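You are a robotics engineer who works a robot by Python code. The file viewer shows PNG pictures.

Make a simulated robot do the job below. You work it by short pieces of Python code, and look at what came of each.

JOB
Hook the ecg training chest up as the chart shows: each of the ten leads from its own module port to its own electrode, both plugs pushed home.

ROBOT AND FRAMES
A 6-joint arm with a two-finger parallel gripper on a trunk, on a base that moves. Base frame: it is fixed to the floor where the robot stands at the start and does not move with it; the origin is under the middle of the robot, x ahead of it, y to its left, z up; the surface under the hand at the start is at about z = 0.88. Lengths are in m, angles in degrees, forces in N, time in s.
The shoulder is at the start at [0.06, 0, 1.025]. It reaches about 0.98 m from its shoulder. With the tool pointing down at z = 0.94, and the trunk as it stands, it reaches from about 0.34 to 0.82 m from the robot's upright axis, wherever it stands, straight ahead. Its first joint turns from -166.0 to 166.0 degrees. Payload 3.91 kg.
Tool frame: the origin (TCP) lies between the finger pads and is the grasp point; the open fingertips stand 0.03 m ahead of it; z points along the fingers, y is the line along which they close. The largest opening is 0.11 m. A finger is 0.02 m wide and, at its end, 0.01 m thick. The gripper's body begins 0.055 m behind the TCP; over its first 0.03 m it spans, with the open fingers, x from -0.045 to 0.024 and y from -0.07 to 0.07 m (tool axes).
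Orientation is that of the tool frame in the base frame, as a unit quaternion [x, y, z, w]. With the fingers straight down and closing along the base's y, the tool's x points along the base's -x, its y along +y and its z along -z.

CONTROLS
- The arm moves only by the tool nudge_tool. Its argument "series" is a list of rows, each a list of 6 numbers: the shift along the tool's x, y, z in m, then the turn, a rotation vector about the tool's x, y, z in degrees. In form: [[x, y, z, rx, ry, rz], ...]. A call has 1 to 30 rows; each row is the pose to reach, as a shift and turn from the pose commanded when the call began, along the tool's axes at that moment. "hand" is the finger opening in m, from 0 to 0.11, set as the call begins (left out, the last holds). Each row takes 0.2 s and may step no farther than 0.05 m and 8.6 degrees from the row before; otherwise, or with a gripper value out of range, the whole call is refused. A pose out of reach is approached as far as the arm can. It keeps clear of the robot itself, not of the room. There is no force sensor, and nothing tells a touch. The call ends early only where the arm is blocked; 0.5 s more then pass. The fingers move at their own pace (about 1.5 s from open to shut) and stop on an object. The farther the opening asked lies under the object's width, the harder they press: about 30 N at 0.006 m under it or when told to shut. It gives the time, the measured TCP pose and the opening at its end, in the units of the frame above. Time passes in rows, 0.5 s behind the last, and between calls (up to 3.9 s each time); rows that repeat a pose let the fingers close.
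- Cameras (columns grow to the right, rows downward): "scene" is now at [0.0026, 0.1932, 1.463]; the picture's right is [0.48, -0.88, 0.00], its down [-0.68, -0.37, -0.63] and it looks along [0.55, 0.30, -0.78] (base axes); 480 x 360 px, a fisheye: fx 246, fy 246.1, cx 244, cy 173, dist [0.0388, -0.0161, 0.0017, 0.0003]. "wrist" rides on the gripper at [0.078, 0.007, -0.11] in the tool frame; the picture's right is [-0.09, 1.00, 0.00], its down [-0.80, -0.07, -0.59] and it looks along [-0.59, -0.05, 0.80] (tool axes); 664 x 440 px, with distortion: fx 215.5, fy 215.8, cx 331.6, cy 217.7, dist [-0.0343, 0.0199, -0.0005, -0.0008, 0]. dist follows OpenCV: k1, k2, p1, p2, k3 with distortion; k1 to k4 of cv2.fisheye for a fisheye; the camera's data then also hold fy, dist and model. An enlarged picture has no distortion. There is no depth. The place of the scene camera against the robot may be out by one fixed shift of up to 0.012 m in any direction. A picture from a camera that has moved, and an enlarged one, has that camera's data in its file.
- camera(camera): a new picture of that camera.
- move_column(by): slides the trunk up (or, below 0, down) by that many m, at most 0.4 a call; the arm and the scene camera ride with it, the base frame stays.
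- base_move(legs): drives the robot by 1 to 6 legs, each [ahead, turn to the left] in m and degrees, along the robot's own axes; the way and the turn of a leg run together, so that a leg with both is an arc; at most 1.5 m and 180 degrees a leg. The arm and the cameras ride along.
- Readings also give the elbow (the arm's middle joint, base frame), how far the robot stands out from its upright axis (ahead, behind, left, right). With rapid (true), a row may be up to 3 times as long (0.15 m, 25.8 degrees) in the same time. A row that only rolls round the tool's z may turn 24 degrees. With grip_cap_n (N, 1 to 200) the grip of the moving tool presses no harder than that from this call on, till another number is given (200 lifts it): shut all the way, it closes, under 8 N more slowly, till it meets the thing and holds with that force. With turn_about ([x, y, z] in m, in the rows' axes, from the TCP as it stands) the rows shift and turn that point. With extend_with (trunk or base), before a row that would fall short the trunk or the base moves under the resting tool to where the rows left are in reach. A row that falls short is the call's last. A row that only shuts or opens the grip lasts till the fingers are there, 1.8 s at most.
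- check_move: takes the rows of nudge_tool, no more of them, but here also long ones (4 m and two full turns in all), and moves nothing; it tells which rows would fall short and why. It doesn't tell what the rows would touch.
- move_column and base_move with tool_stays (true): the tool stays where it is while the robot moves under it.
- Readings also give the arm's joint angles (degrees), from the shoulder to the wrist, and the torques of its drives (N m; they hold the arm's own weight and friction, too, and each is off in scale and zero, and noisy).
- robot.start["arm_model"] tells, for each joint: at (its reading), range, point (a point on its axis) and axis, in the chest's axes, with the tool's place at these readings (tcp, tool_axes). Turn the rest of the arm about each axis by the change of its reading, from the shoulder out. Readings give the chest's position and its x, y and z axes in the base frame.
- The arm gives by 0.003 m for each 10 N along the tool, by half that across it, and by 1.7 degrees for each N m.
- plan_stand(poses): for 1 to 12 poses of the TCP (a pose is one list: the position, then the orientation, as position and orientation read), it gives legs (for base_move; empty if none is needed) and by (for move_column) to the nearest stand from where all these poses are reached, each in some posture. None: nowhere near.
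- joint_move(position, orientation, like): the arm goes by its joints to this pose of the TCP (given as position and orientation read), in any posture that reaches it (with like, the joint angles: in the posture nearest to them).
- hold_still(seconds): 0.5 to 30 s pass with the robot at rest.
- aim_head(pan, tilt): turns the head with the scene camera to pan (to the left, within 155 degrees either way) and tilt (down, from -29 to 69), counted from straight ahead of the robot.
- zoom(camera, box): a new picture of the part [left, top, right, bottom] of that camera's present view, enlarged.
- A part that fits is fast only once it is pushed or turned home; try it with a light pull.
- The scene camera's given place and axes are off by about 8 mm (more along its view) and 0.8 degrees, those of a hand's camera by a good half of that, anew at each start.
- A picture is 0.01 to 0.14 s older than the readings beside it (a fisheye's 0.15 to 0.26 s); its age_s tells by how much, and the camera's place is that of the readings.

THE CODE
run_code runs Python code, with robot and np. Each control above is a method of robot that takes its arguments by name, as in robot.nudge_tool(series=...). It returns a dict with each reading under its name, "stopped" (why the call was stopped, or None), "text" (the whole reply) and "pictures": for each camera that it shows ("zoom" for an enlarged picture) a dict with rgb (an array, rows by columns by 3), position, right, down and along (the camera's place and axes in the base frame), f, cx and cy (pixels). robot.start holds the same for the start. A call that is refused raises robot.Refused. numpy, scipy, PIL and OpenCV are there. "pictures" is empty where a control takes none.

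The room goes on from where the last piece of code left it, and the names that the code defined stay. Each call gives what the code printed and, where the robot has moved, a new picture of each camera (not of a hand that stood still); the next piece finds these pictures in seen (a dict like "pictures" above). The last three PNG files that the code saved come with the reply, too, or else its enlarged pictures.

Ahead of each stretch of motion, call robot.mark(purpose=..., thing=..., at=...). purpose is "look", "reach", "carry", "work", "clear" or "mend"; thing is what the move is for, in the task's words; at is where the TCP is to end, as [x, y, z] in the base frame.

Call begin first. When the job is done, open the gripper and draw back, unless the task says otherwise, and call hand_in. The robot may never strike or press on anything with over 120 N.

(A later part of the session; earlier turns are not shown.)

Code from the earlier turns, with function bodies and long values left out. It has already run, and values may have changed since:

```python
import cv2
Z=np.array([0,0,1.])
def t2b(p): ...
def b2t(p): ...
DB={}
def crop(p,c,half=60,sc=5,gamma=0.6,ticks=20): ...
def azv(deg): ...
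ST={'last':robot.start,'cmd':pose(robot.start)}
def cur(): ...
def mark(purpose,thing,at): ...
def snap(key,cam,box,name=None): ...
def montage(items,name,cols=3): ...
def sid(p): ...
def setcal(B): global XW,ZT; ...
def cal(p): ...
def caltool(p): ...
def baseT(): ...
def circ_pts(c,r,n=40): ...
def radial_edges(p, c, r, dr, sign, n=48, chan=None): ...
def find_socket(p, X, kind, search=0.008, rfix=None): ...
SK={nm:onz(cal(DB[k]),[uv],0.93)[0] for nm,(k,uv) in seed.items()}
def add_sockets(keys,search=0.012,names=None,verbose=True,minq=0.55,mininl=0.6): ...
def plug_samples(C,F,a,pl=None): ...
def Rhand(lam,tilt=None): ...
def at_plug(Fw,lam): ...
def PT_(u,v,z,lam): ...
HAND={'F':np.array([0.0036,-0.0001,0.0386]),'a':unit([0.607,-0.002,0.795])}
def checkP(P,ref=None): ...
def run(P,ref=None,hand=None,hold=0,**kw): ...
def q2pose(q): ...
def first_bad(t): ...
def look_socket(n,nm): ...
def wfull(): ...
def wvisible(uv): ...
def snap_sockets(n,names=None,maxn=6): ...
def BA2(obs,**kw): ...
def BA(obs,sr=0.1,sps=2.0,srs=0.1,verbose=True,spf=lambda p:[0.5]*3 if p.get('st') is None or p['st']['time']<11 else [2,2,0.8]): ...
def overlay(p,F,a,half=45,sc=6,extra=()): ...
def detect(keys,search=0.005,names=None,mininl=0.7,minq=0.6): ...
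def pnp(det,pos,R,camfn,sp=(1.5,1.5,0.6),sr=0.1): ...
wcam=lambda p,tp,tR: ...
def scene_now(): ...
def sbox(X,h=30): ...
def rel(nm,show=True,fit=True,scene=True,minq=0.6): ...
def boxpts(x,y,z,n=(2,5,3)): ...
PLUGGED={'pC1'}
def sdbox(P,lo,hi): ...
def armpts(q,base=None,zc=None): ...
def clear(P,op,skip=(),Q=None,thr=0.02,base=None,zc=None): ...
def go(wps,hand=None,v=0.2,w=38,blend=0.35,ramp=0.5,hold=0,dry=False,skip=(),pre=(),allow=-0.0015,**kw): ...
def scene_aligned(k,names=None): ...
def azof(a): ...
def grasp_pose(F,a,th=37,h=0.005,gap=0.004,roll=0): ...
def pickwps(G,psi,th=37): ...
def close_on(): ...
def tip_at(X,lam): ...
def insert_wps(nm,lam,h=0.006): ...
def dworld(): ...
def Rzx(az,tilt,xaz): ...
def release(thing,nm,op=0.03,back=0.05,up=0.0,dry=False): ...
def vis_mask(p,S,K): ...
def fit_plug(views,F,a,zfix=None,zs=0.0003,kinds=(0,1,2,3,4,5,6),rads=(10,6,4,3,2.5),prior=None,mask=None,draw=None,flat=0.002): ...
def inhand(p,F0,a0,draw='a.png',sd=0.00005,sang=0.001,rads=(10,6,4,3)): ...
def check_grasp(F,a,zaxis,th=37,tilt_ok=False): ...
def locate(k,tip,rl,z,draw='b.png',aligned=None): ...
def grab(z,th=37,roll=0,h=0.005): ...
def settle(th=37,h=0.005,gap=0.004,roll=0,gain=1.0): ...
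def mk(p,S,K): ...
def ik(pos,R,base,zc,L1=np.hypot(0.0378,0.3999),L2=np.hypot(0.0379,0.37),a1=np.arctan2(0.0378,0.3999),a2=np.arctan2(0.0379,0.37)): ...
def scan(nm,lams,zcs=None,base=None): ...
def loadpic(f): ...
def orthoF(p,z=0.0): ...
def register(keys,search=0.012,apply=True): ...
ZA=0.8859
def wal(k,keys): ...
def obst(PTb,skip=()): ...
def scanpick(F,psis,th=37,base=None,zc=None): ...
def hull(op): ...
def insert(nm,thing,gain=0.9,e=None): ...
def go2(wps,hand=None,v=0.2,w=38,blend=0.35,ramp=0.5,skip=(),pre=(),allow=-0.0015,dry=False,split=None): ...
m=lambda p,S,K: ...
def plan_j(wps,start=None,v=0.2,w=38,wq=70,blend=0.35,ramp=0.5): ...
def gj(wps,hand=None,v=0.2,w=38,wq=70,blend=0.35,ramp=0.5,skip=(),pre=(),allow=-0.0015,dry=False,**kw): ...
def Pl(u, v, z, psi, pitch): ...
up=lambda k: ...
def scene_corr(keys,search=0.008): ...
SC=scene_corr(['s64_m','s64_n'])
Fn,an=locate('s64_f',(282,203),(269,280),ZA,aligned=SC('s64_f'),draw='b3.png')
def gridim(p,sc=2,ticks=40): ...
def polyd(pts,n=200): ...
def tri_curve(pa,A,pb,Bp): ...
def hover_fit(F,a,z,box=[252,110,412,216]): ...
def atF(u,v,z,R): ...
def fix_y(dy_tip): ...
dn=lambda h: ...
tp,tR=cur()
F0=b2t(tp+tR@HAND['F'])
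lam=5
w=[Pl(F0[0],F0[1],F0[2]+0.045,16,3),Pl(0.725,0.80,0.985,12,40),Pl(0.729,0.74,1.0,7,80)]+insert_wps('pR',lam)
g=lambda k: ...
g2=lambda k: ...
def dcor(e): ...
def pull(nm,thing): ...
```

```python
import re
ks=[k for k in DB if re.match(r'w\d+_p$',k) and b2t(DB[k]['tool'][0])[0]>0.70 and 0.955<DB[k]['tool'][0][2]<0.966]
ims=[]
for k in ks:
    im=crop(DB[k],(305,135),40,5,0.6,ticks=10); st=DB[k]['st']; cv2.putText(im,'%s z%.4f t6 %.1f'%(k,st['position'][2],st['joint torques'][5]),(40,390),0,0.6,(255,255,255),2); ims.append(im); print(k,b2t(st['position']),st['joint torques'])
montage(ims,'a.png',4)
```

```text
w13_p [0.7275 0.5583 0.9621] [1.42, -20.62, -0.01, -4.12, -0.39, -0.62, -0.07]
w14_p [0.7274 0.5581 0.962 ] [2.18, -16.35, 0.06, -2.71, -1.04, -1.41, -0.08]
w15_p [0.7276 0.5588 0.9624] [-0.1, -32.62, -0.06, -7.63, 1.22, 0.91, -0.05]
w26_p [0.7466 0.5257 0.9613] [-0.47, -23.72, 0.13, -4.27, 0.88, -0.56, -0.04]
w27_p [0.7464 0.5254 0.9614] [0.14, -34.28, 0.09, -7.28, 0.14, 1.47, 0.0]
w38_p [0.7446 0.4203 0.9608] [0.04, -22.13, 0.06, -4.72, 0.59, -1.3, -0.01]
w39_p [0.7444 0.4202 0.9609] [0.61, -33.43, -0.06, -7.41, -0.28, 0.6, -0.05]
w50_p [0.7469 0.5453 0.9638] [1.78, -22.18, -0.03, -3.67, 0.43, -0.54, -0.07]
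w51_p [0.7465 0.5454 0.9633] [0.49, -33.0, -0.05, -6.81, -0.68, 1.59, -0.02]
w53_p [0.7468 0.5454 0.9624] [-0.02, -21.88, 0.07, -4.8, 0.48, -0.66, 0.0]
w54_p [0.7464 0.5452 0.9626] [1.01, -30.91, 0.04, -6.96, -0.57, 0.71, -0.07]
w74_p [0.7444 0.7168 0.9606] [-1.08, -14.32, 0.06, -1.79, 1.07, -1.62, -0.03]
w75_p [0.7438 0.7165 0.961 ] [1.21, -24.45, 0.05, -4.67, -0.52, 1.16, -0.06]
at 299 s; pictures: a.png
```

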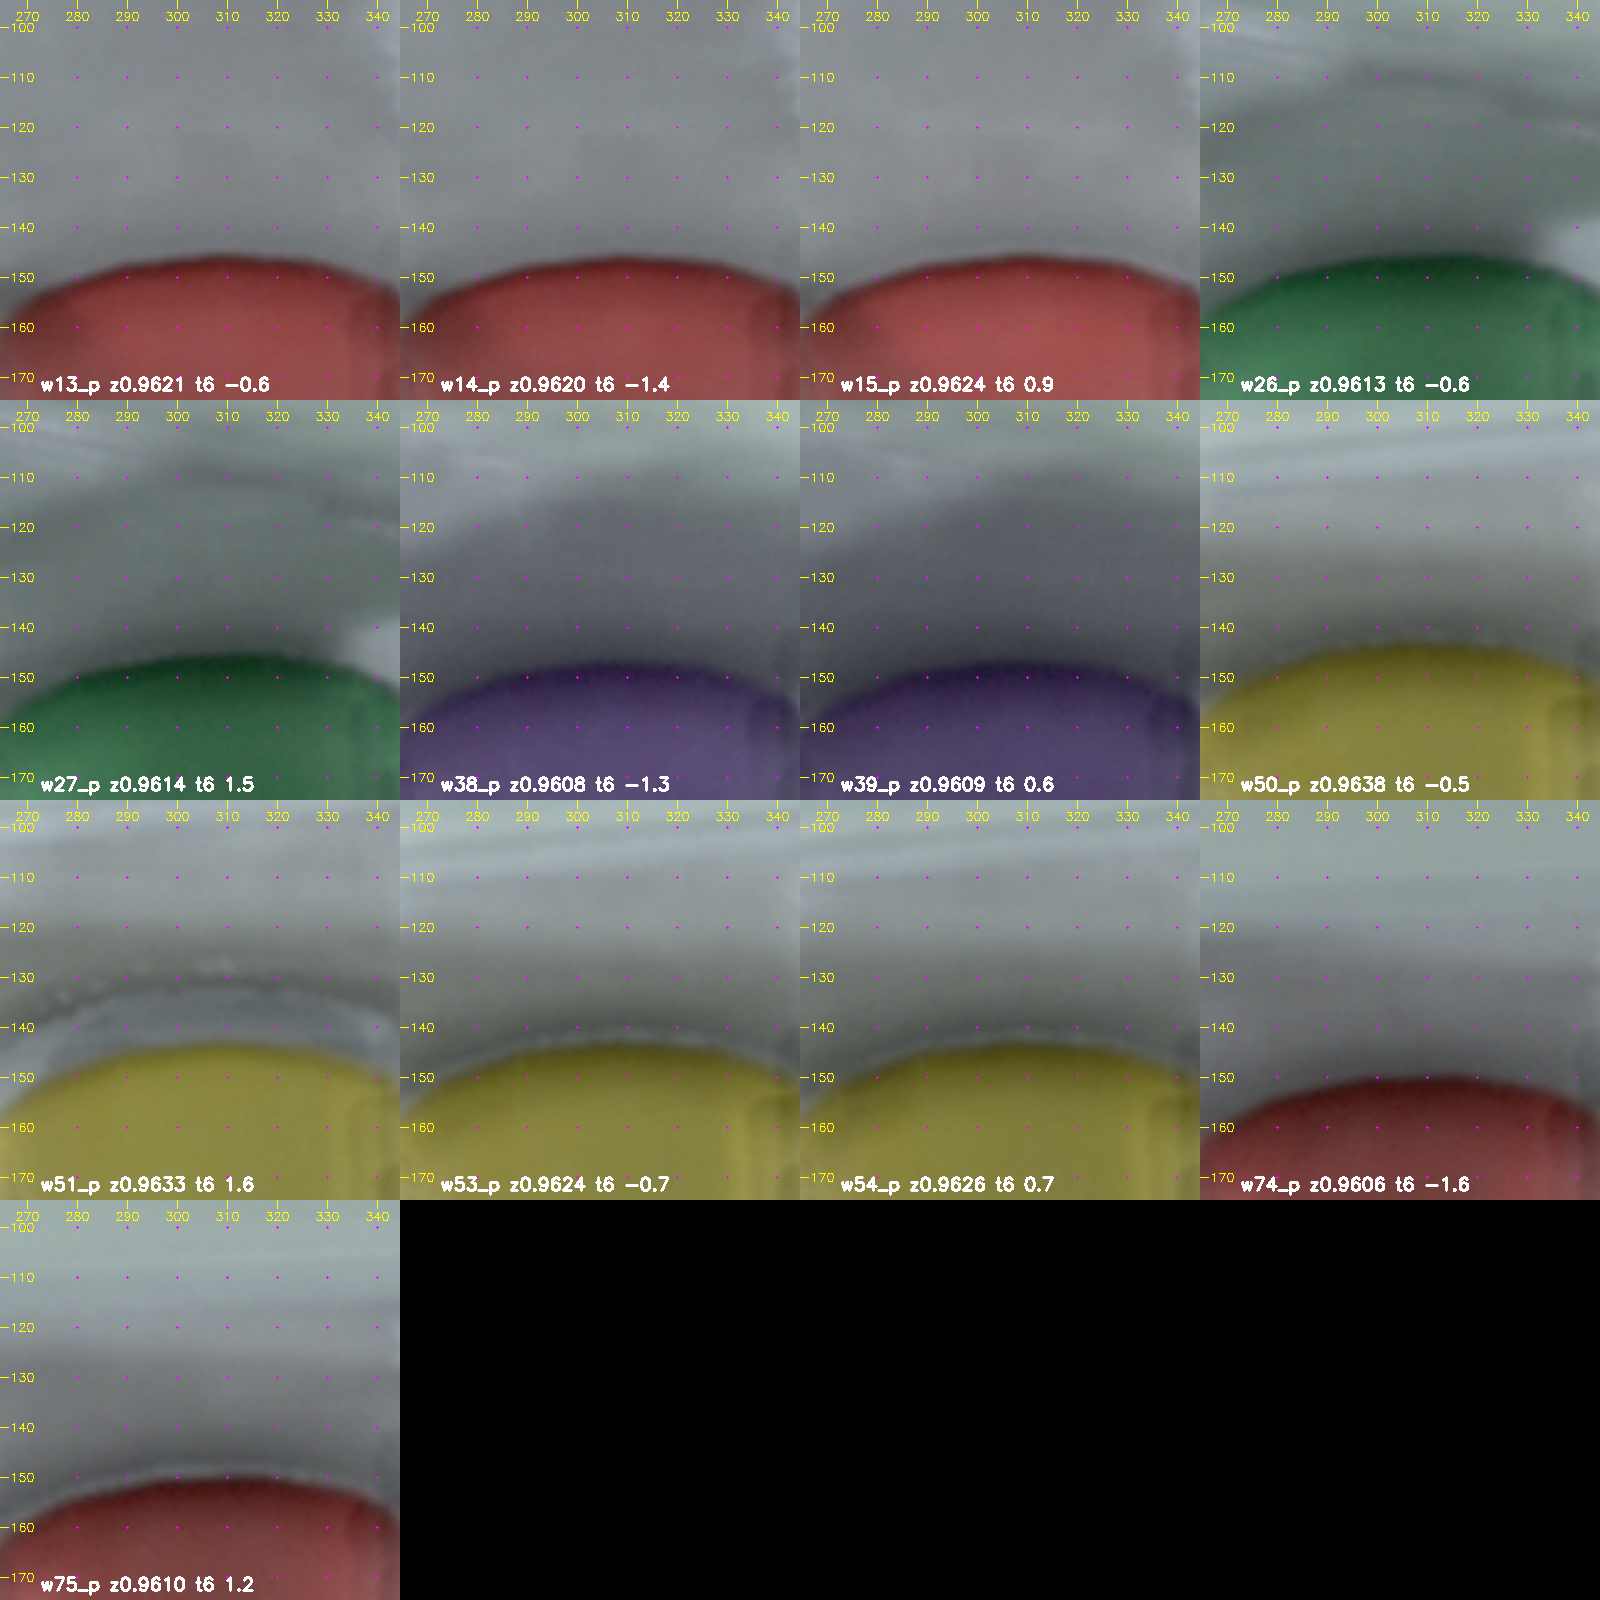

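```python
PLUGGED.add('pR')
release('R plug in port R','pR',op=0.022,back=0.06)
G=grasp_pose(Fn+t2b([0.0005,0.0005,0])-t2b([0,0,0]),an,37); az=azof(an)%360
w=[(t2b([0.80,0.70,1.04]),Rzx(205,40,75)),(t2b([0.83,0.66,1.04]),Rzx(235,47,150)),(t2b([0.845,0.625,1.0]),Rzx(250,50,210)),(G[0]+Z*0.045,G[1]),(G[0]-Z*0.0002,G[1])]
gj(w,hand=0.028,dry=True)
snap('s76_f','scene',sbox(t2b([0.857,0.57,0.886]),25),'b1.png'); scan('pF',[0,15,30])
```

```text
rows 7 ok True Dmax 0.477 end [-32.  36. 115. -40.  55. 149.] min [-32.  36. 115. -47.  49. 149.] max [-28.  41. 118. -40.  55. 153.] step 2.5
   near: finger-module 1.8@0
t 300.8 stop None tcpT [0.7808 0.7213 1.0094] err(mm,T) [0.8 0.1 1.9] rot err [-0.39 -0.33  0.17] open 0.0217 zc 1.1753 q [-32.5, 35.4, 0.0, 115.7, -40.3, 55.2, 149.0] tau [0.66, -20.97, -0.02, -4.95, -0.22, 0.64, -0.03]
rows 35 ok True Dmax 0.478 end [ -31.   53.  118. -130.   46.   -9.] min [ -38.   33.  115. -130.   42.  -12.] max [-31.  53. 122. -41.  56. 147.] step 6.7
   near: finger-table 1.0@34; block-table 19.3@34
zc 1.18 lam 0 D 0.537 [[-24.0, 46.0, 103.0, -42.0, 56.0, 146.0]]   near: finger-module 3.1@0
zc 1.18 lam 15 D 0.502 [[-25.0, 43.0, 110.0, -53.0, 48.0, 144.0]]   near: finger-module 3.1@0
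zc 1.18 lam 30 D 0.465 [[-26.0, 41.0, 117.0, -67.0, 41.0, 145.0]]   near: finger-module 3.1@0; finger-pR 28.6@0; body-pR 33.4@0
at 301 s; pictures: scene, wrist, b1.png
```

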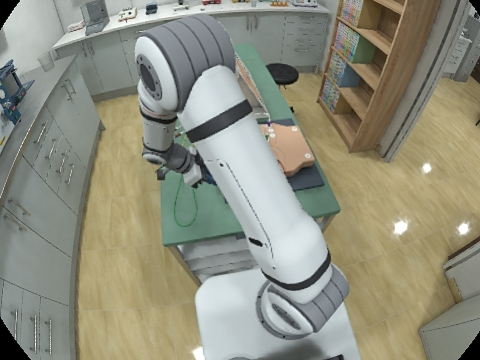

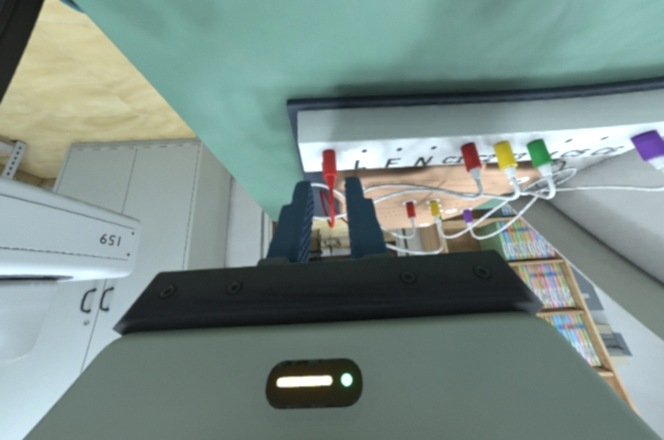

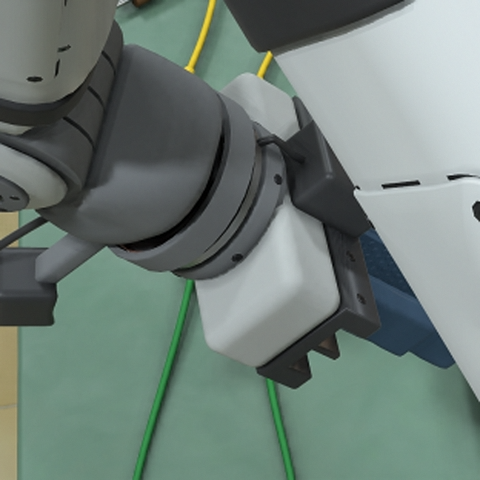

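```python
mark('reach','F lead (green), first plug',G[0])
gj(w,hand=0.028,w=41)
check_grasp(Fn,an,ZA,37)
```

```text
rows 33 ok True Dmax 0.478 end [ -31.   53.  118. -130.   46.   -9.] min [ -38.   33.  115. -130.   42.  -12.] max [-31.  53. 122. -41.  56. 147.] step 7.2
   near: finger-table 1.0@32; block-table 19.3@32
t 304.7 stop None tcpT [0.8269 0.6655 1.0407] err(mm,T) [1.  0.4 1.5] rot err [-0.25  0.01  0.17] open 0.0276 zc 1.1753 q [-38.0, 32.0, 0.0, 120.9, -77.0, 47.2, 54.3] tau [0.8, -20.65, 0.11, -4.7, -0.38, 0.57, -0.04]
t 308.5 stop None tcpT [0.8452 0.5993 0.9068] err(mm,T) [ 1.4 -1.5  1.2] rot err [-0.23 -0.13 -0.19] open 0.0276 zc 1.1753 q [-31.9, 52.3, 0.0, 117.9, -129.7, 46.4, -9.2] tau [0.64, -24.65, 0.05, -3.61, 0.06, 0.82, -0.05]
#76 plug [0.8389 0.5703 0.8864] az -102.2 {'med': 0.48, 'inl': 42, 'n': 48} z by size 0.8869
   offset from nominal grasp mm: along -3.1 down 0.6 side 0.0; yaw -0.1 corner above surface 2.0
at 309 s; pictures: scene, wrist, a.png
```

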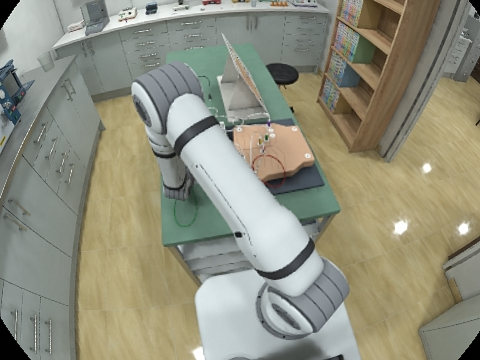

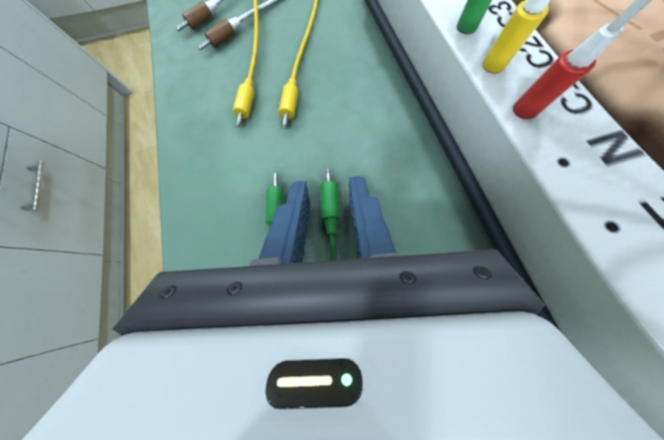

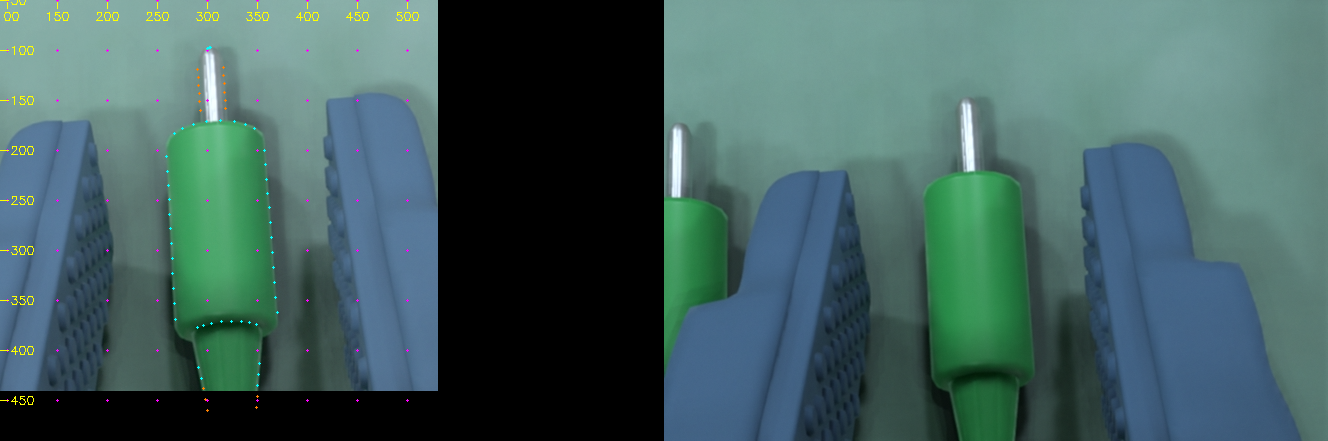

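```python
snap('w76_L','wrist',[160,0,340,135])
grab(ZA,37)
tp,tR=cur(); F0=b2t(tp+tR@HAND['F']); R0=ST['cmd'][1]; lam=12
w=[atF(F0[0],F0[1],F0[2]+0.05,R0),atF(0.825,0.59,0.99,Rzx(250,50,210)),atF(0.805,0.615,1.02,Rzx(232,46,145)),atF(0.775,0.64,1.02,Rzx(205,40,70)),tip_at(SK['pF']+azv(10)*0.015+Z*0.05,lam)]+insert_wps('pF',lam)
gj(w,dry=True)
```

```text
t 309.2 stop None tcpT [0.8458 0.6023 0.9066] err(mm,T) [ 1.4 -1.4  1.5] rot err [-0.23 -0.13 -0.19] open 0.0276 zc 1.1753 q [-32.2, 52.3, 0.0, 118.3, -129.6, 46.7, -8.8] tau [0.38, -24.09, 0.02, -3.19, -0.02, 0.96, -0.02]
#77 plug [0.8388 0.5702 0.8866] az -102.3 {'med': 0.51, 'inl': 42, 'n': 53} z by size 0.8873
   offset from nominal grasp mm: along 0.2 down 0.2 side 0.2; yaw 0.1 corner above surface 1.6
t 310.0 stop None tcpT [0.846  0.6022 0.9064] err(mm,T) [ 1.5 -1.6  1.3] rot err [-0.23 -0.13 -0.19] open 0.0118 zc 1.1753 q [-32.2, 52.4, 0.0, 118.2, -129.6, 46.7, -8.8] tau [0.62, -24.14, 0.06, -3.3, -0.03, 0.9, -0.05]
in hand [ 0.0037 -0.0001  0.0382] [ 0.5991 -0.0002  0.8007] {'med': 0.9, 'inl': 14, 'n': 24} along 0.1 down 0.1 finger low corner above face 4.1
rows 36 ok True Dmax 0.512 end [-25.  41. 109. -49.  51. 142.] min [ -35.   34.  108. -130.   41.  -12.] max [-25.  52. 121. -45.  56. 142.] step 6.7
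   near: finger-table 8.5@0
at 310 s; pictures: scene, wrist, a.png, c.png
```

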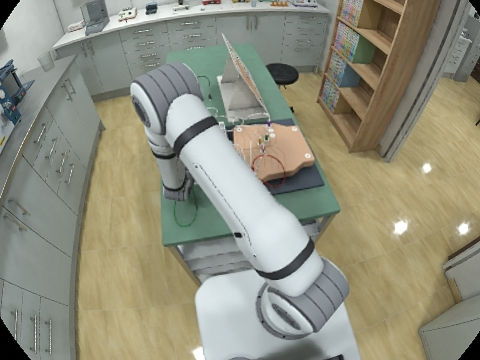

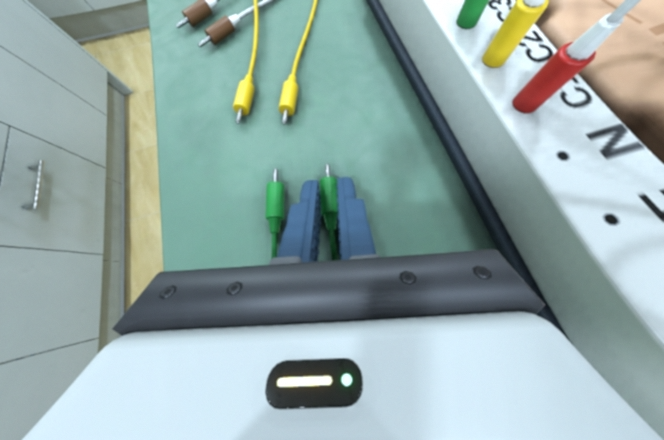

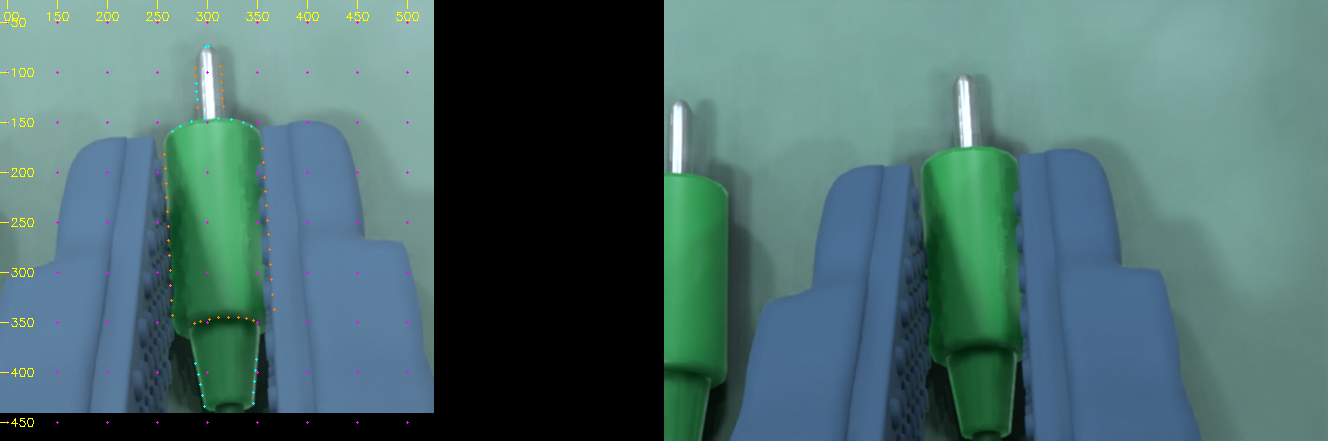

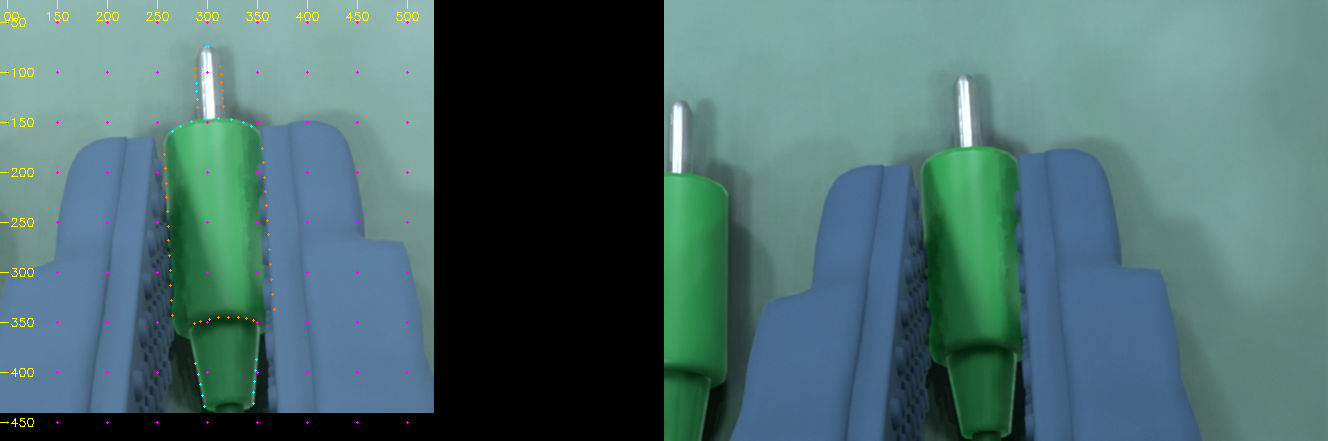

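```python
mark('carry','F plug to port F',w[-1][0])
gj(w,w=41)
rel('pF',scene=False)
```

```text
rows 34 ok True Dmax 0.512 end [-25.  41. 109. -49.  51. 142.] min [ -35.   34.  108. -130.   41.  -12.] max [-25.  52. 121. -45.  56. 142.] step 7.1
   near: finger-table 8.4@0
t 313.8 stop None tcpT [0.8205 0.6348 1.0485] err(mm,T) [-0.  -1.5  2. ] rot err [ 0.14 -0.24  0.04] open 0.0118 zc 1.1753 q [-35.1, 33.3, 0.0, 115.4, -71.8, 47.6, 50.5] tau [0.66, -21.07, -0.05, -5.53, -0.43, 0.67, -0.08]
t 317.7 stop None tcpT [0.7449 0.6513 0.9835] err(mm,T) [ 0.8 -0.6  2. ] rot err [-0.16 -0.03  0.23] open 0.0118 zc 1.1753 q [-25.4, 41.0, 0.0, 109.6, -48.4, 50.9, 142.3] tau [0.33, -24.07, -0.11, -5.02, -0.16, 0.46, -0.08]
#79 pnp ['pL', 'pF', 'pC4', 'pC5'] corr [-1.71  0.27 -0.81] sd [0.26 0.09 0.17] res max 0.9 | inhand d [0.06 0.02 0.08] [ 0.    -0.004 -0.   ] {'med': 1.19, 'inl': 17, 'n': 39}
   TIP-HOLE mm [-0.89 -0.37  7.07] axis tilt [-0.01  0.14]
at 318 s; pictures: scene, wrist, a.png
```

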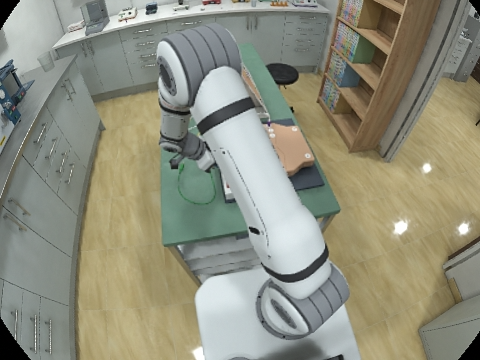

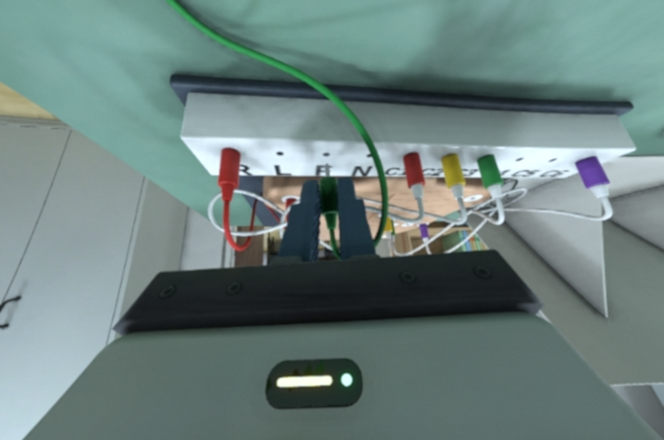

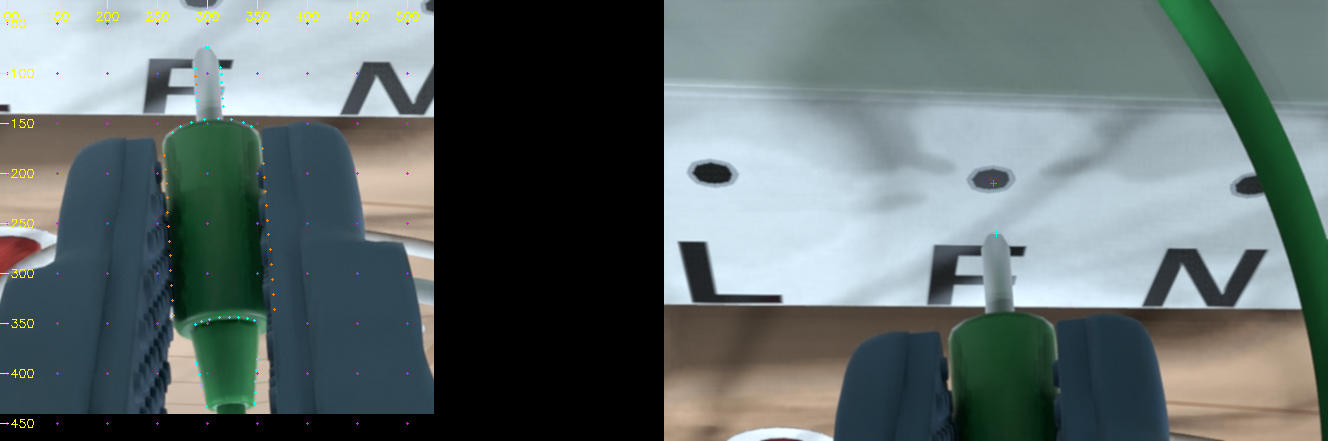

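```python
insert('pF','F plug in port F',gain=0.6)
```

```text
t 319.3 stop None tcpT [0.7452 0.6512 0.9698] err(mm,T) [ 0.5 -0.9  2.3] rot err [-0.07 -0.29  0.18] open 0.0118 zc 1.1753 q [-25.5, 42.6, 0.0, 109.5, -49.3, 50.0, 143.7] tau [1.49, -21.69, 0.02, -4.11, -0.1, 0.39, -0.08]
   depth after first feed 6.6 mm
t 320.4 stop None tcpT [0.7451 0.6516 0.9611] err(mm,T) [ 0.5 -0.5  6.5] rot err [-0.27  0.34  0.16] open 0.0118 zc 1.1755 q [-25.8, 43.9, 0.0, 109.1, -50.2, 49.9, 145.1] tau [-0.62, -16.07, -0.01, -3.07, 0.65, -1.33, -0.03]
#80 pnp ['pL', 'pN', 'pC4', 'pC5'] corr [-0.39  0.37  0.24] sd [0.2  0.09 0.12] res max 0.5 | inhand d [-0.02  0.03 -0.03] [ 0.    -0.003 -0.   ] {'med': 0.51, 'inl': 23, 'n': 26}
   TIP-HOLE mm [  0.33  -0.17 -14.01] axis tilt [-0.38 -0.08]
   seated depth corrected -14.17
t 321.5 stop None tcpT [0.7446 0.6513 0.9615] err(mm,T) [-0.1 -0.9 -1. ] rot err [ 0.14 -0.42  0.13] open 0.0118 zc 1.173 q [-25.4, 43.4, 0.0, 109.4, -49.5, 49.3, 144.1] tau [1.31, -28.6, -0.06, -6.05, -0.91, 1.41, -0.04]
#81 pnp ['pL', 'pN', 'pC4', 'pC5'] corr [-0.31  0.41  0.26] sd [0.2  0.09 0.12] res max 0.6 | inhand d [-0.03  0.01 -0.04] [ 0.    -0.002 -0.   ] {'med': 0.45, 'inl': 24, 'n': 26}
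   TIP-HOLE mm [  0.47  -0.11 -13.86] axis tilt [0.39 0.28]
   PULL: rose 0.06 mm (raw 0.15)
at 322 s; pictures: scene, wrist, a.png
```

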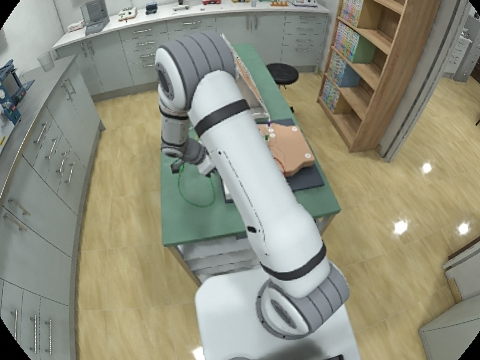

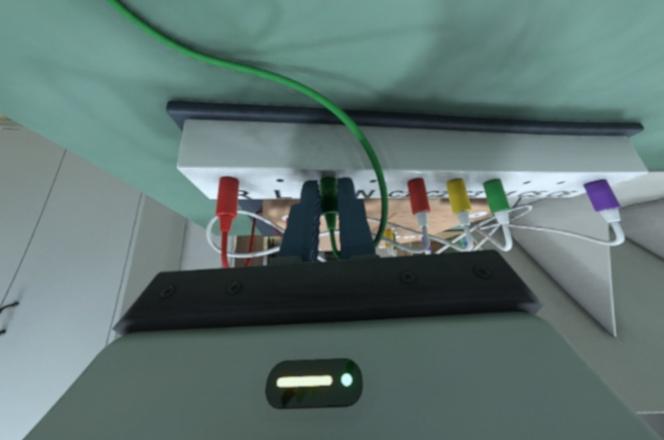

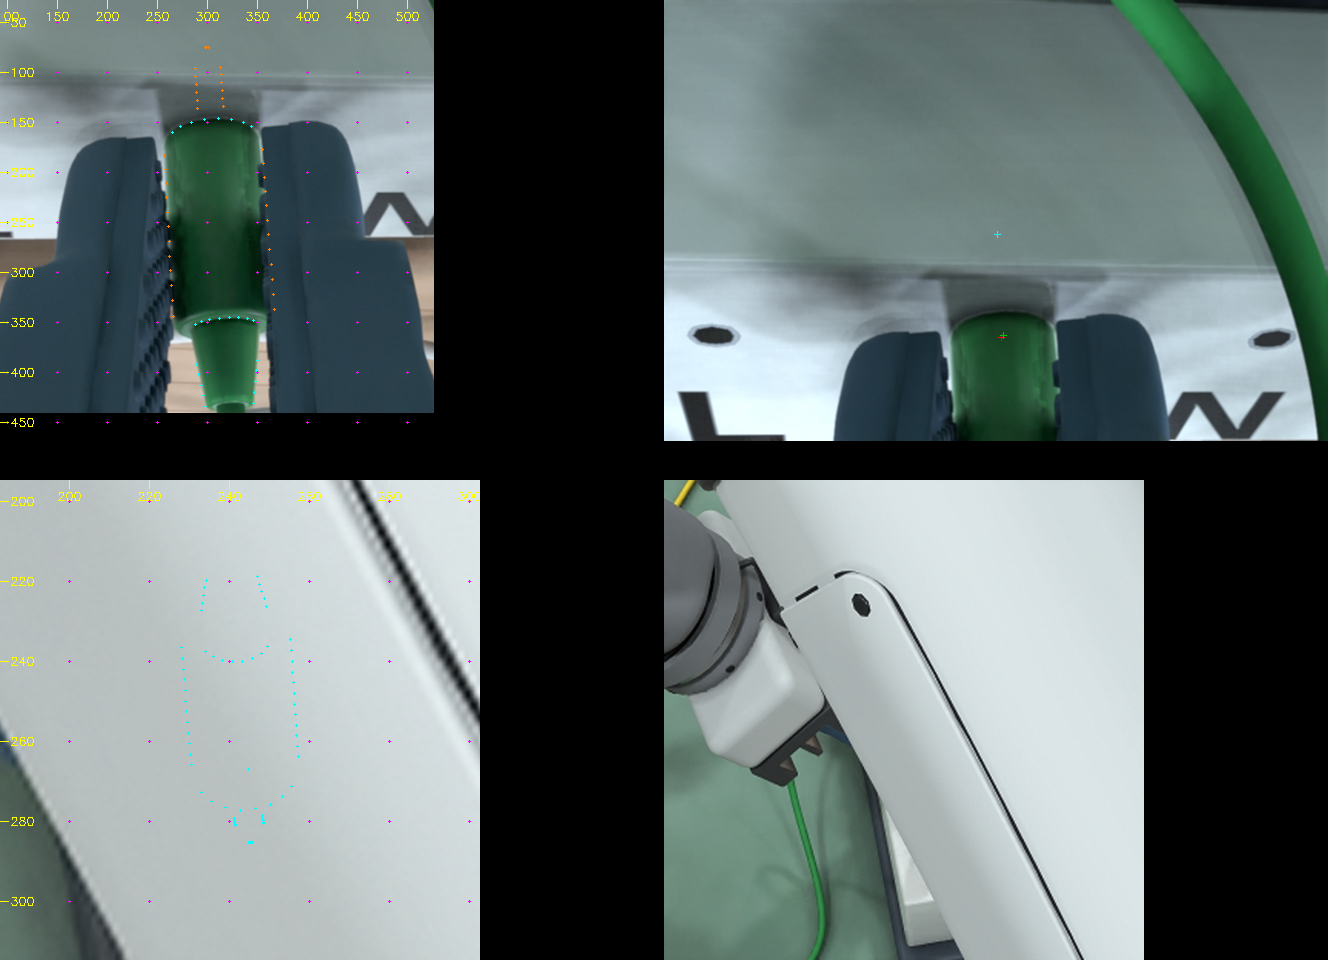

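```python
snap('s81_f','scene',sbox(t2b([0.87,0.60,0.886]),40))
release('F plug in port F','pF',op=0.022,back=0.06)
snap('s82_f','scene',sbox(t2b([0.87,0.60,0.886]),40))
montage([DB['s81_f']['rgb'],DB['s82_f']['rgb']],'a.png',2)
```

```text
rows 7 ok True Dmax 0.516 end [-29.  39. 108. -44.  55. 140.] min [-29.  39. 108. -50.  50. 140.] max [-25.  44. 109. -44.  55. 144.] step 2.2
   near: finger-module 2.9@0
t 323.3 stop None tcpT [0.7809 0.6592 1.0101] err(mm,T) [ 1.1 -0.4  1.5] rot err [-0.19 -0.03  0.12] open 0.0216 zc 1.1732 q [-29.6, 38.7, 0.0, 107.9, -43.9, 55.2, 140.6] tau [0.81, -22.4, 0.0, -5.31, -0.31, 0.56, -0.03]
at 323 s; pictures: scene, wrist, a.png
```

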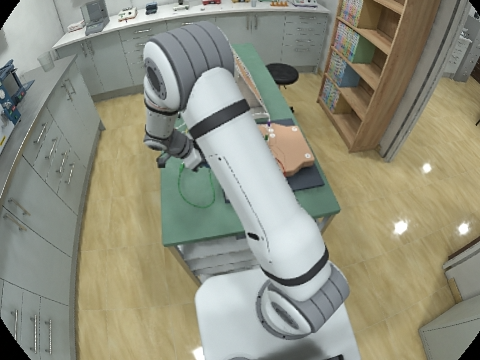

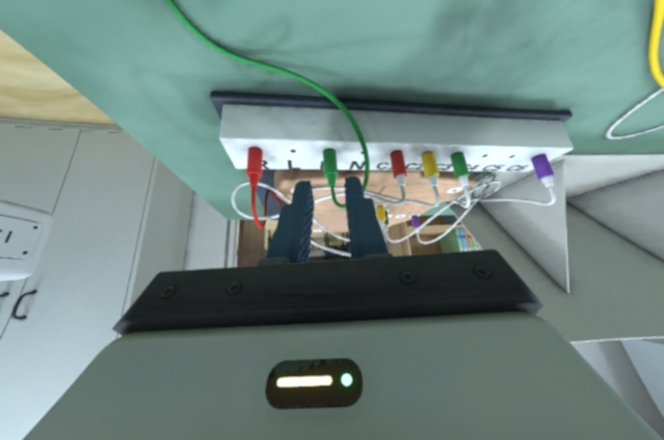

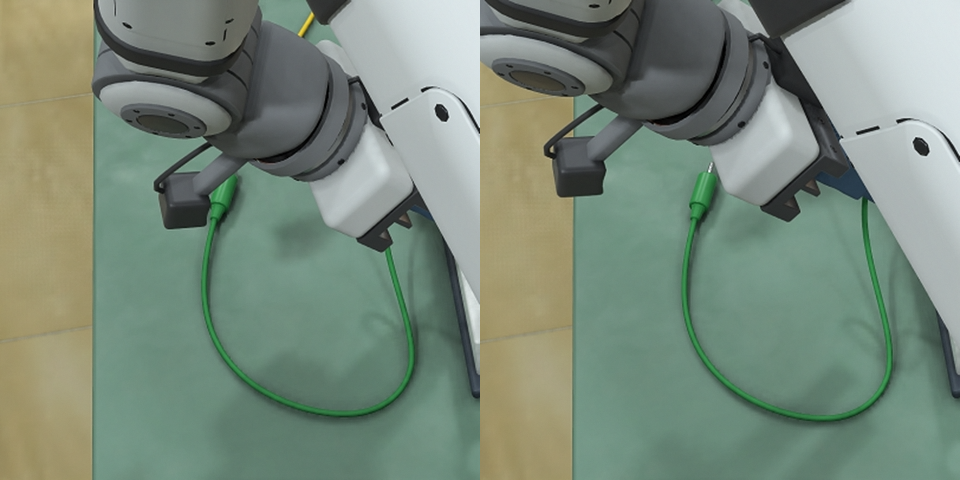

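```python
Ff,af=locate('s82_f',(232,162),(215,222),ZA,aligned=SC('s82_f'),draw='b0.png')
Fq=Ff+t2b([0.0012,0.0025,0])-t2b([0,0,0]); G=grasp_pose(Fq,af,37); az=azof(af)%360
w=[(t2b([0.815,0.66,1.05]),Rzx(205,40,70)),(t2b([0.855,0.64,1.04]),Rzx(232,47,145)),(t2b([0.88,0.61,0.995]),Rzx(az-6,50,205)),(G[0]+Z*0.045,G[1]),(G[0]-Z*0.0002,G[1])]
mark('reach','F lead (green), second plug',G[0])
gj(w,hand=0.028,w=41)
check_grasp(Ff,af,ZA,37)
scan('eF',[100,120,135,150,165])
```

```text
plug at [0.8801 0.5512 0.8859] az -105.9 {'med': 0.25, 'inl': 49, 'n': 65}
rows 32 ok True Dmax 0.516 end [ -36.   55.  109. -116.   44.  -18.] min [ -38.   35.  108. -116.   42.  -22.] max [-29.  55. 115. -44.  57. 139.] step 7.3
   near: finger-table 1.0@31; block-table 19.3@31
t 327.2 stop None tcpT [0.8507 0.6409 1.042 ] err(mm,T) [ 0.  -0.8  2. ] rot err [-0.    0.08 -0.  ] open 0.0274 zc 1.1732 q [-38.6, 35.5, 0.0, 113.3, -71.2, 49.6, 50.0] tau [0.58, -22.36, -0.03, -5.51, -0.25, 0.69, -0.08]
t 330.8 stop None tcpT [0.8926 0.5843 0.908 ] err(mm,T) [ 2.3 -0.8  2.4] rot err [-0.44 -0.17 -0.07] open 0.0274 zc 1.1732 q [-36.5, 54.6, 0.0, 109.4, -115.4, 44.8, -17.9] tau [0.91, -25.36, 0.03, -4.24, -0.23, 0.79, 0.0]
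#82 plug [0.882  0.5526 0.8864] az -106.5 {'med': 0.27, 'inl': 49, 'n': 53} z by size 0.8869
   offset from nominal grasp mm: along 0.6 down 1.9 side 1.6; yaw 0.6 corner above surface 3.2
zc 1.17 lam 100 D 0.575 [[27.0, 49.0, 95.0, 78.0, 22.0, -109.0]]   near: finger-chest 3.8@0
zc 1.17 lam 120 D 0.612 [[30.0, 53.0, 87.0, 61.0, 37.0, -110.0]]   near: finger-chest 3.8@0
zc 1.17 lam 135 D 0.647 [[32.0, 57.0, 78.0, 51.0, 48.0, -113.0]]   near: finger-chest 3.8@0
zc 1.17 lam 150 D 0.684 [[32.0, 62.0, 67.0, 43.0, 61.0, -117.0]]   near: finger-chest 3.8@0
zc 1.17 lam 165 D 0.721 [[32.0, 68.0, 54.0, 37.0, 74.0, -122.0]]   near: finger-chest 3.8@0
at 331 s; pictures: scene, wrist, b0.png, a.png
```

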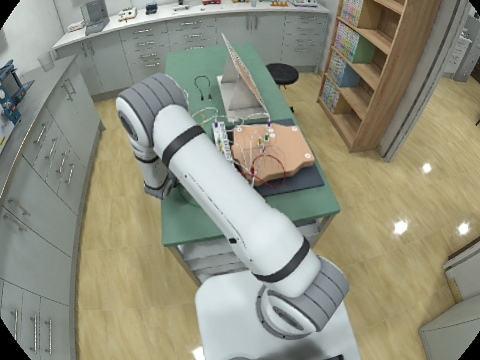

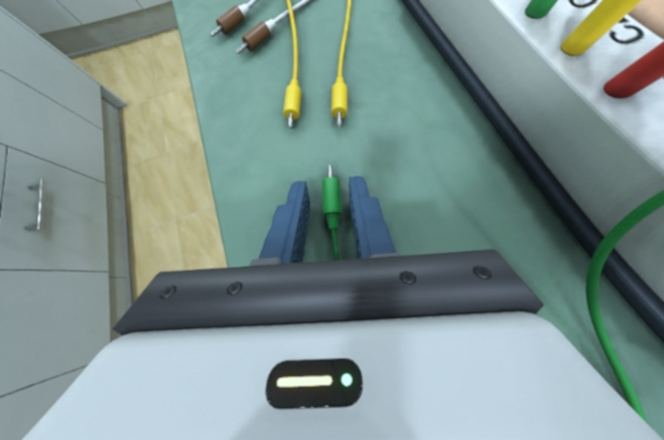

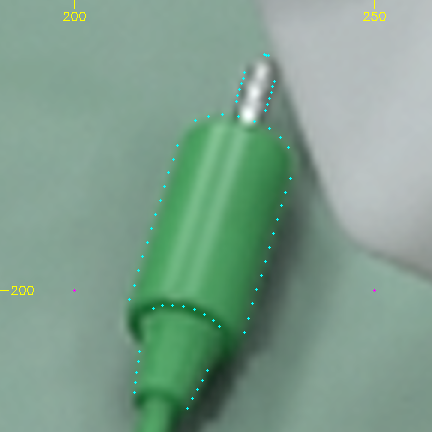

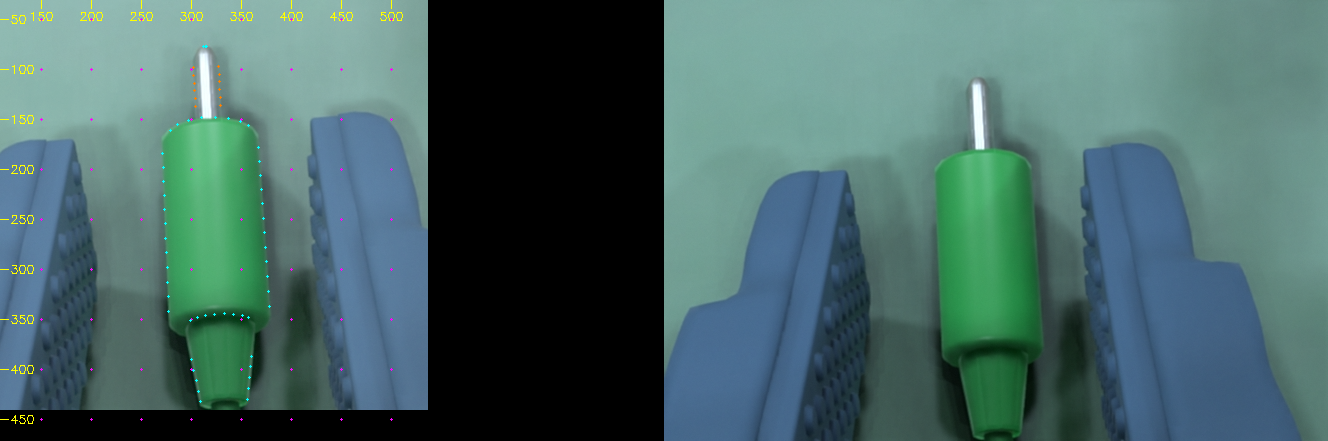

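```python
grab(ZA,37)
tp,tR=cur(); F0=b2t(tp+tR@HAND['F']); lam=140
w=[Pl(F0[0],F0[1],F0[2]+0.06,-107,0),Pl(0.865,0.58,1.11,-135,0),Pl(0.78,0.61,1.27,-165,5),Pl(0.62,0.63,1.28,180,20),Pl(0.49,0.61,1.16,165,55),Pl(0.425,0.53,1.03,147,85)]+insert_wps('eF',lam)
gj(w,dry=True,v=0.25)
P=plan_j(w,v=0.25); top=SK['pF']+Z*0.037
print([round(float(np.linalg.norm(p+R@(HAND['F']-HAND['a']*0.037)-top)),2) for p,R in P])
```

```text
t 331.4 stop None tcpT [0.8904 0.5836 0.9075] err(mm,T) [ 1.4 -1.1  3.6] rot err [-0.32 -0.17 -0.18] open 0.0273 zc 1.1732 q [-36.4, 54.7, 0.0, 109.4, -115.7, 44.9, -17.5] tau [0.96, -24.89, 0.06, -3.62, -0.13, 0.87, 0.01]
#83 plug [0.8811 0.5519 0.887 ] az -106.4 {'med': 0.51, 'inl': 43, 'n': 53} z by size 0.8881
   offset from nominal grasp mm: along 0.3 down 0.8 side 0.2; yaw 0.4 corner above surface 2.1
t 332.1 stop None tcpT [0.8902 0.5838 0.9075] err(mm,T) [ 1.3 -1.   3.6] rot err [-0.44 -0.17 -0.07] open 0.0116 zc 1.1732 q [-36.4, 54.8, 0.0, 109.4, -115.7, 44.9, -17.5] tau [1.13, -25.39, -0.09, -3.48, -0.11, 0.77, -0.02]
in hand [ 0.0035 -0.0001  0.039 ] [0.5981 0.0009 0.8014] {'med': 0.97, 'inl': 12, 'n': 24} along 0.6 down 0.8 finger low corner above face 4.7
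rows 26 ok True Dmax 0.658 end [  32.   57.   75.   47.   53. -113.] min [ -40.   17.   75. -115.   43. -113.] max [ 32.  57. 111.  47.  87. -19.] step 13.9
   near: finger-table 9.4@0
[0.19, 0.18, 0.18, 0.18, 0.2, 0.21, 0.23, 0.26, 0.28, 0.31, 0.32, 0.32, 0.33, 0.32, 0.31, 0.31, 0.31, 0.31, 0.31, 0.31, 0.32, 0.32, 0.34, 0.35, 0.35, 0.35]
at 332 s; pictures: scene, wrist, a.png, c.png
```

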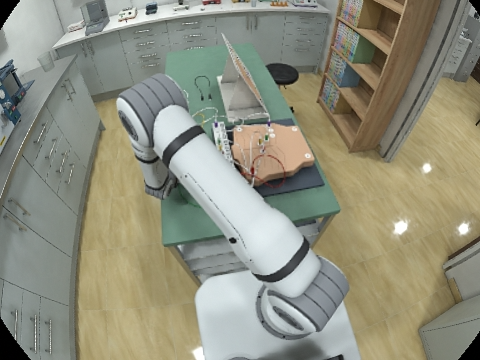

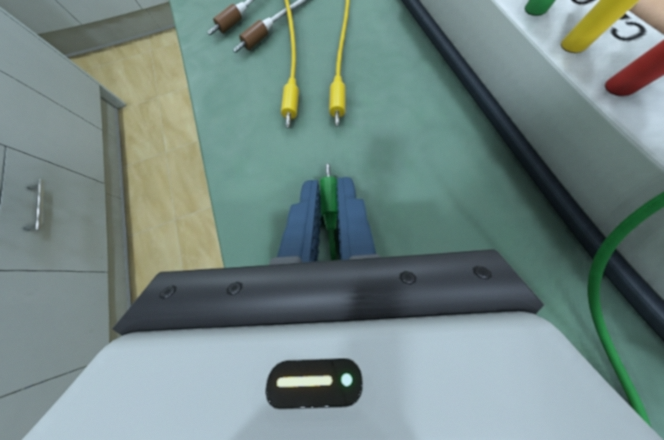

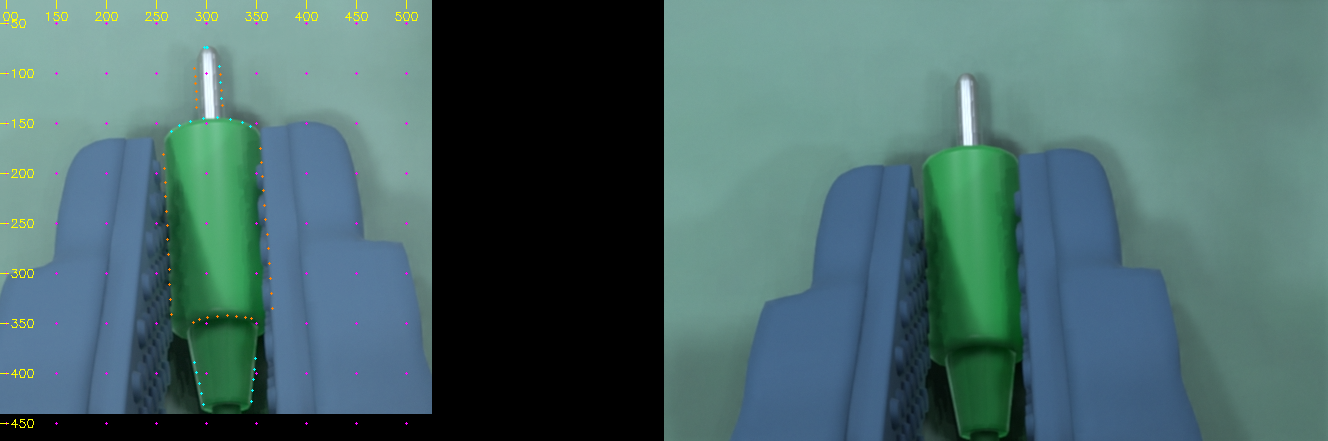

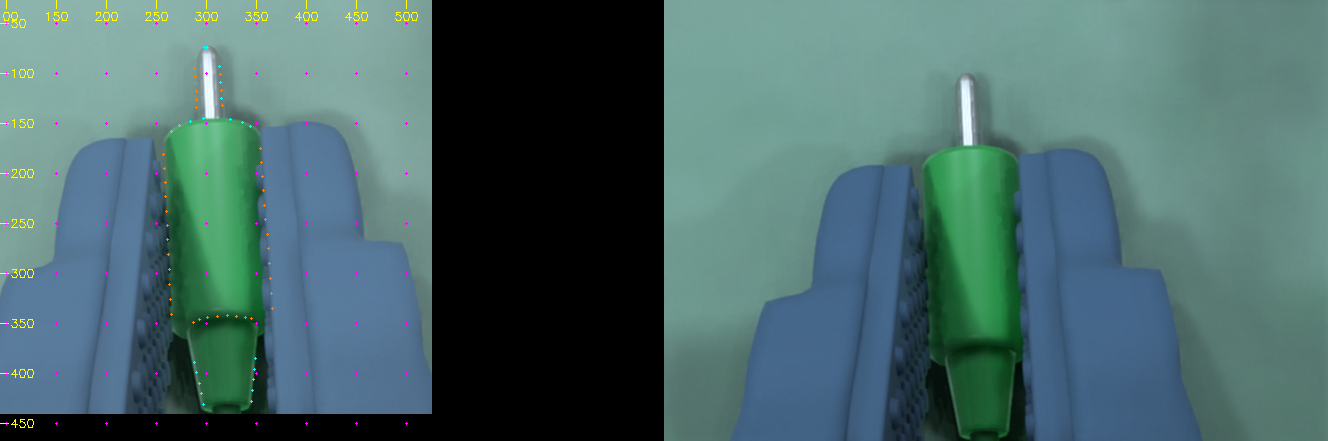

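```python
mark('carry','F plug to electrode F',w[-1][0])
gj(w[:3]+[Pl(0.60,0.63,1.27,178,24)],v=0.22)
snap('s84','scene',[150,60,350,260],'a.png')
```

```text
rows 16 ok True Dmax 0.613 end [ -8.  16.  90. -29.  81. -73.] min [ -40.   16.   87. -115.   43.  -73.] max [ -8.  54. 111. -29.  87. -19.] step 13.8
   near: finger-table 8.1@0
t 335.7 stop None tcpT [0.6225 0.6315 1.305 ] err(mm,T) [0.4 2.1 2.7] rot err [-0.07 -0.22  0.22] open 0.0115 zc 1.1732 q [-8.4, 15.6, 0.0, 90.4, -29.0, 81.0, -73.0] tau [-0.2, -18.2, 0.04, -7.83, -0.57, 0.23, 0.01]
at 336 s; pictures: scene, wrist, a.png
```

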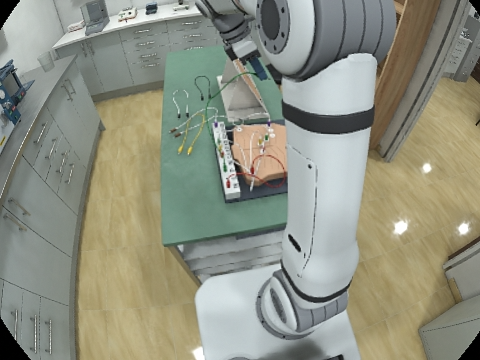

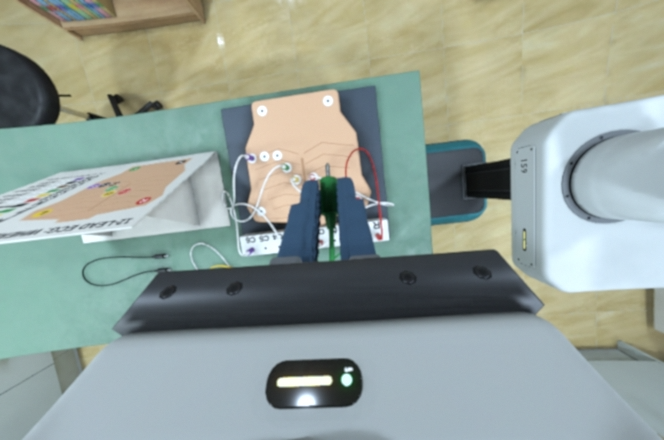

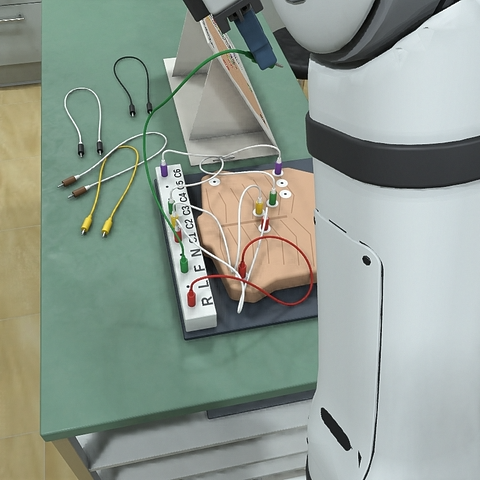

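```python
gj(w[4:],v=0.2)
rel('eF')
snap('s85','scene',[190,95,320,225],'b.png')
```

```text
rows 14 ok True Dmax 0.658 end [  32.   57.   75.   47.   53. -113.] min [  -7.   16.   75.  -28.   53. -113.] max [ 32.  57.  92.  47.  80. -74.] step 8.0
   near: nothing
t 339.6 stop None tcpT [0.3966 0.4986 0.9842] err(mm,T) [0.7 0.8 2.3] rot err [-0.15  0.05  0.1 ] open 0.0115 zc 1.1732 q [31.9, 55.7, 0.0, 76.5, 48.1, 52.8, -113.6] tau [0.54, -29.83, 0.15, -6.65, 0.52, 0.25, 0.0]
#85 pnp ['eF', 'eC4', 'eC5'] corr [-0.86  0.42 -0.21] sd [0.34 0.2  0.26] res max 0.2 | inhand d [0.07 0.   0.09] [ 0. -0. -0.] {'med': 0.54, 'inl': 26, 'n': 39}
   TIP-HOLE mm [-0.18  1.15  7.99] axis tilt [-0.05 -0.15]
at 340 s; pictures: scene, wrist, a.png, b.png
```

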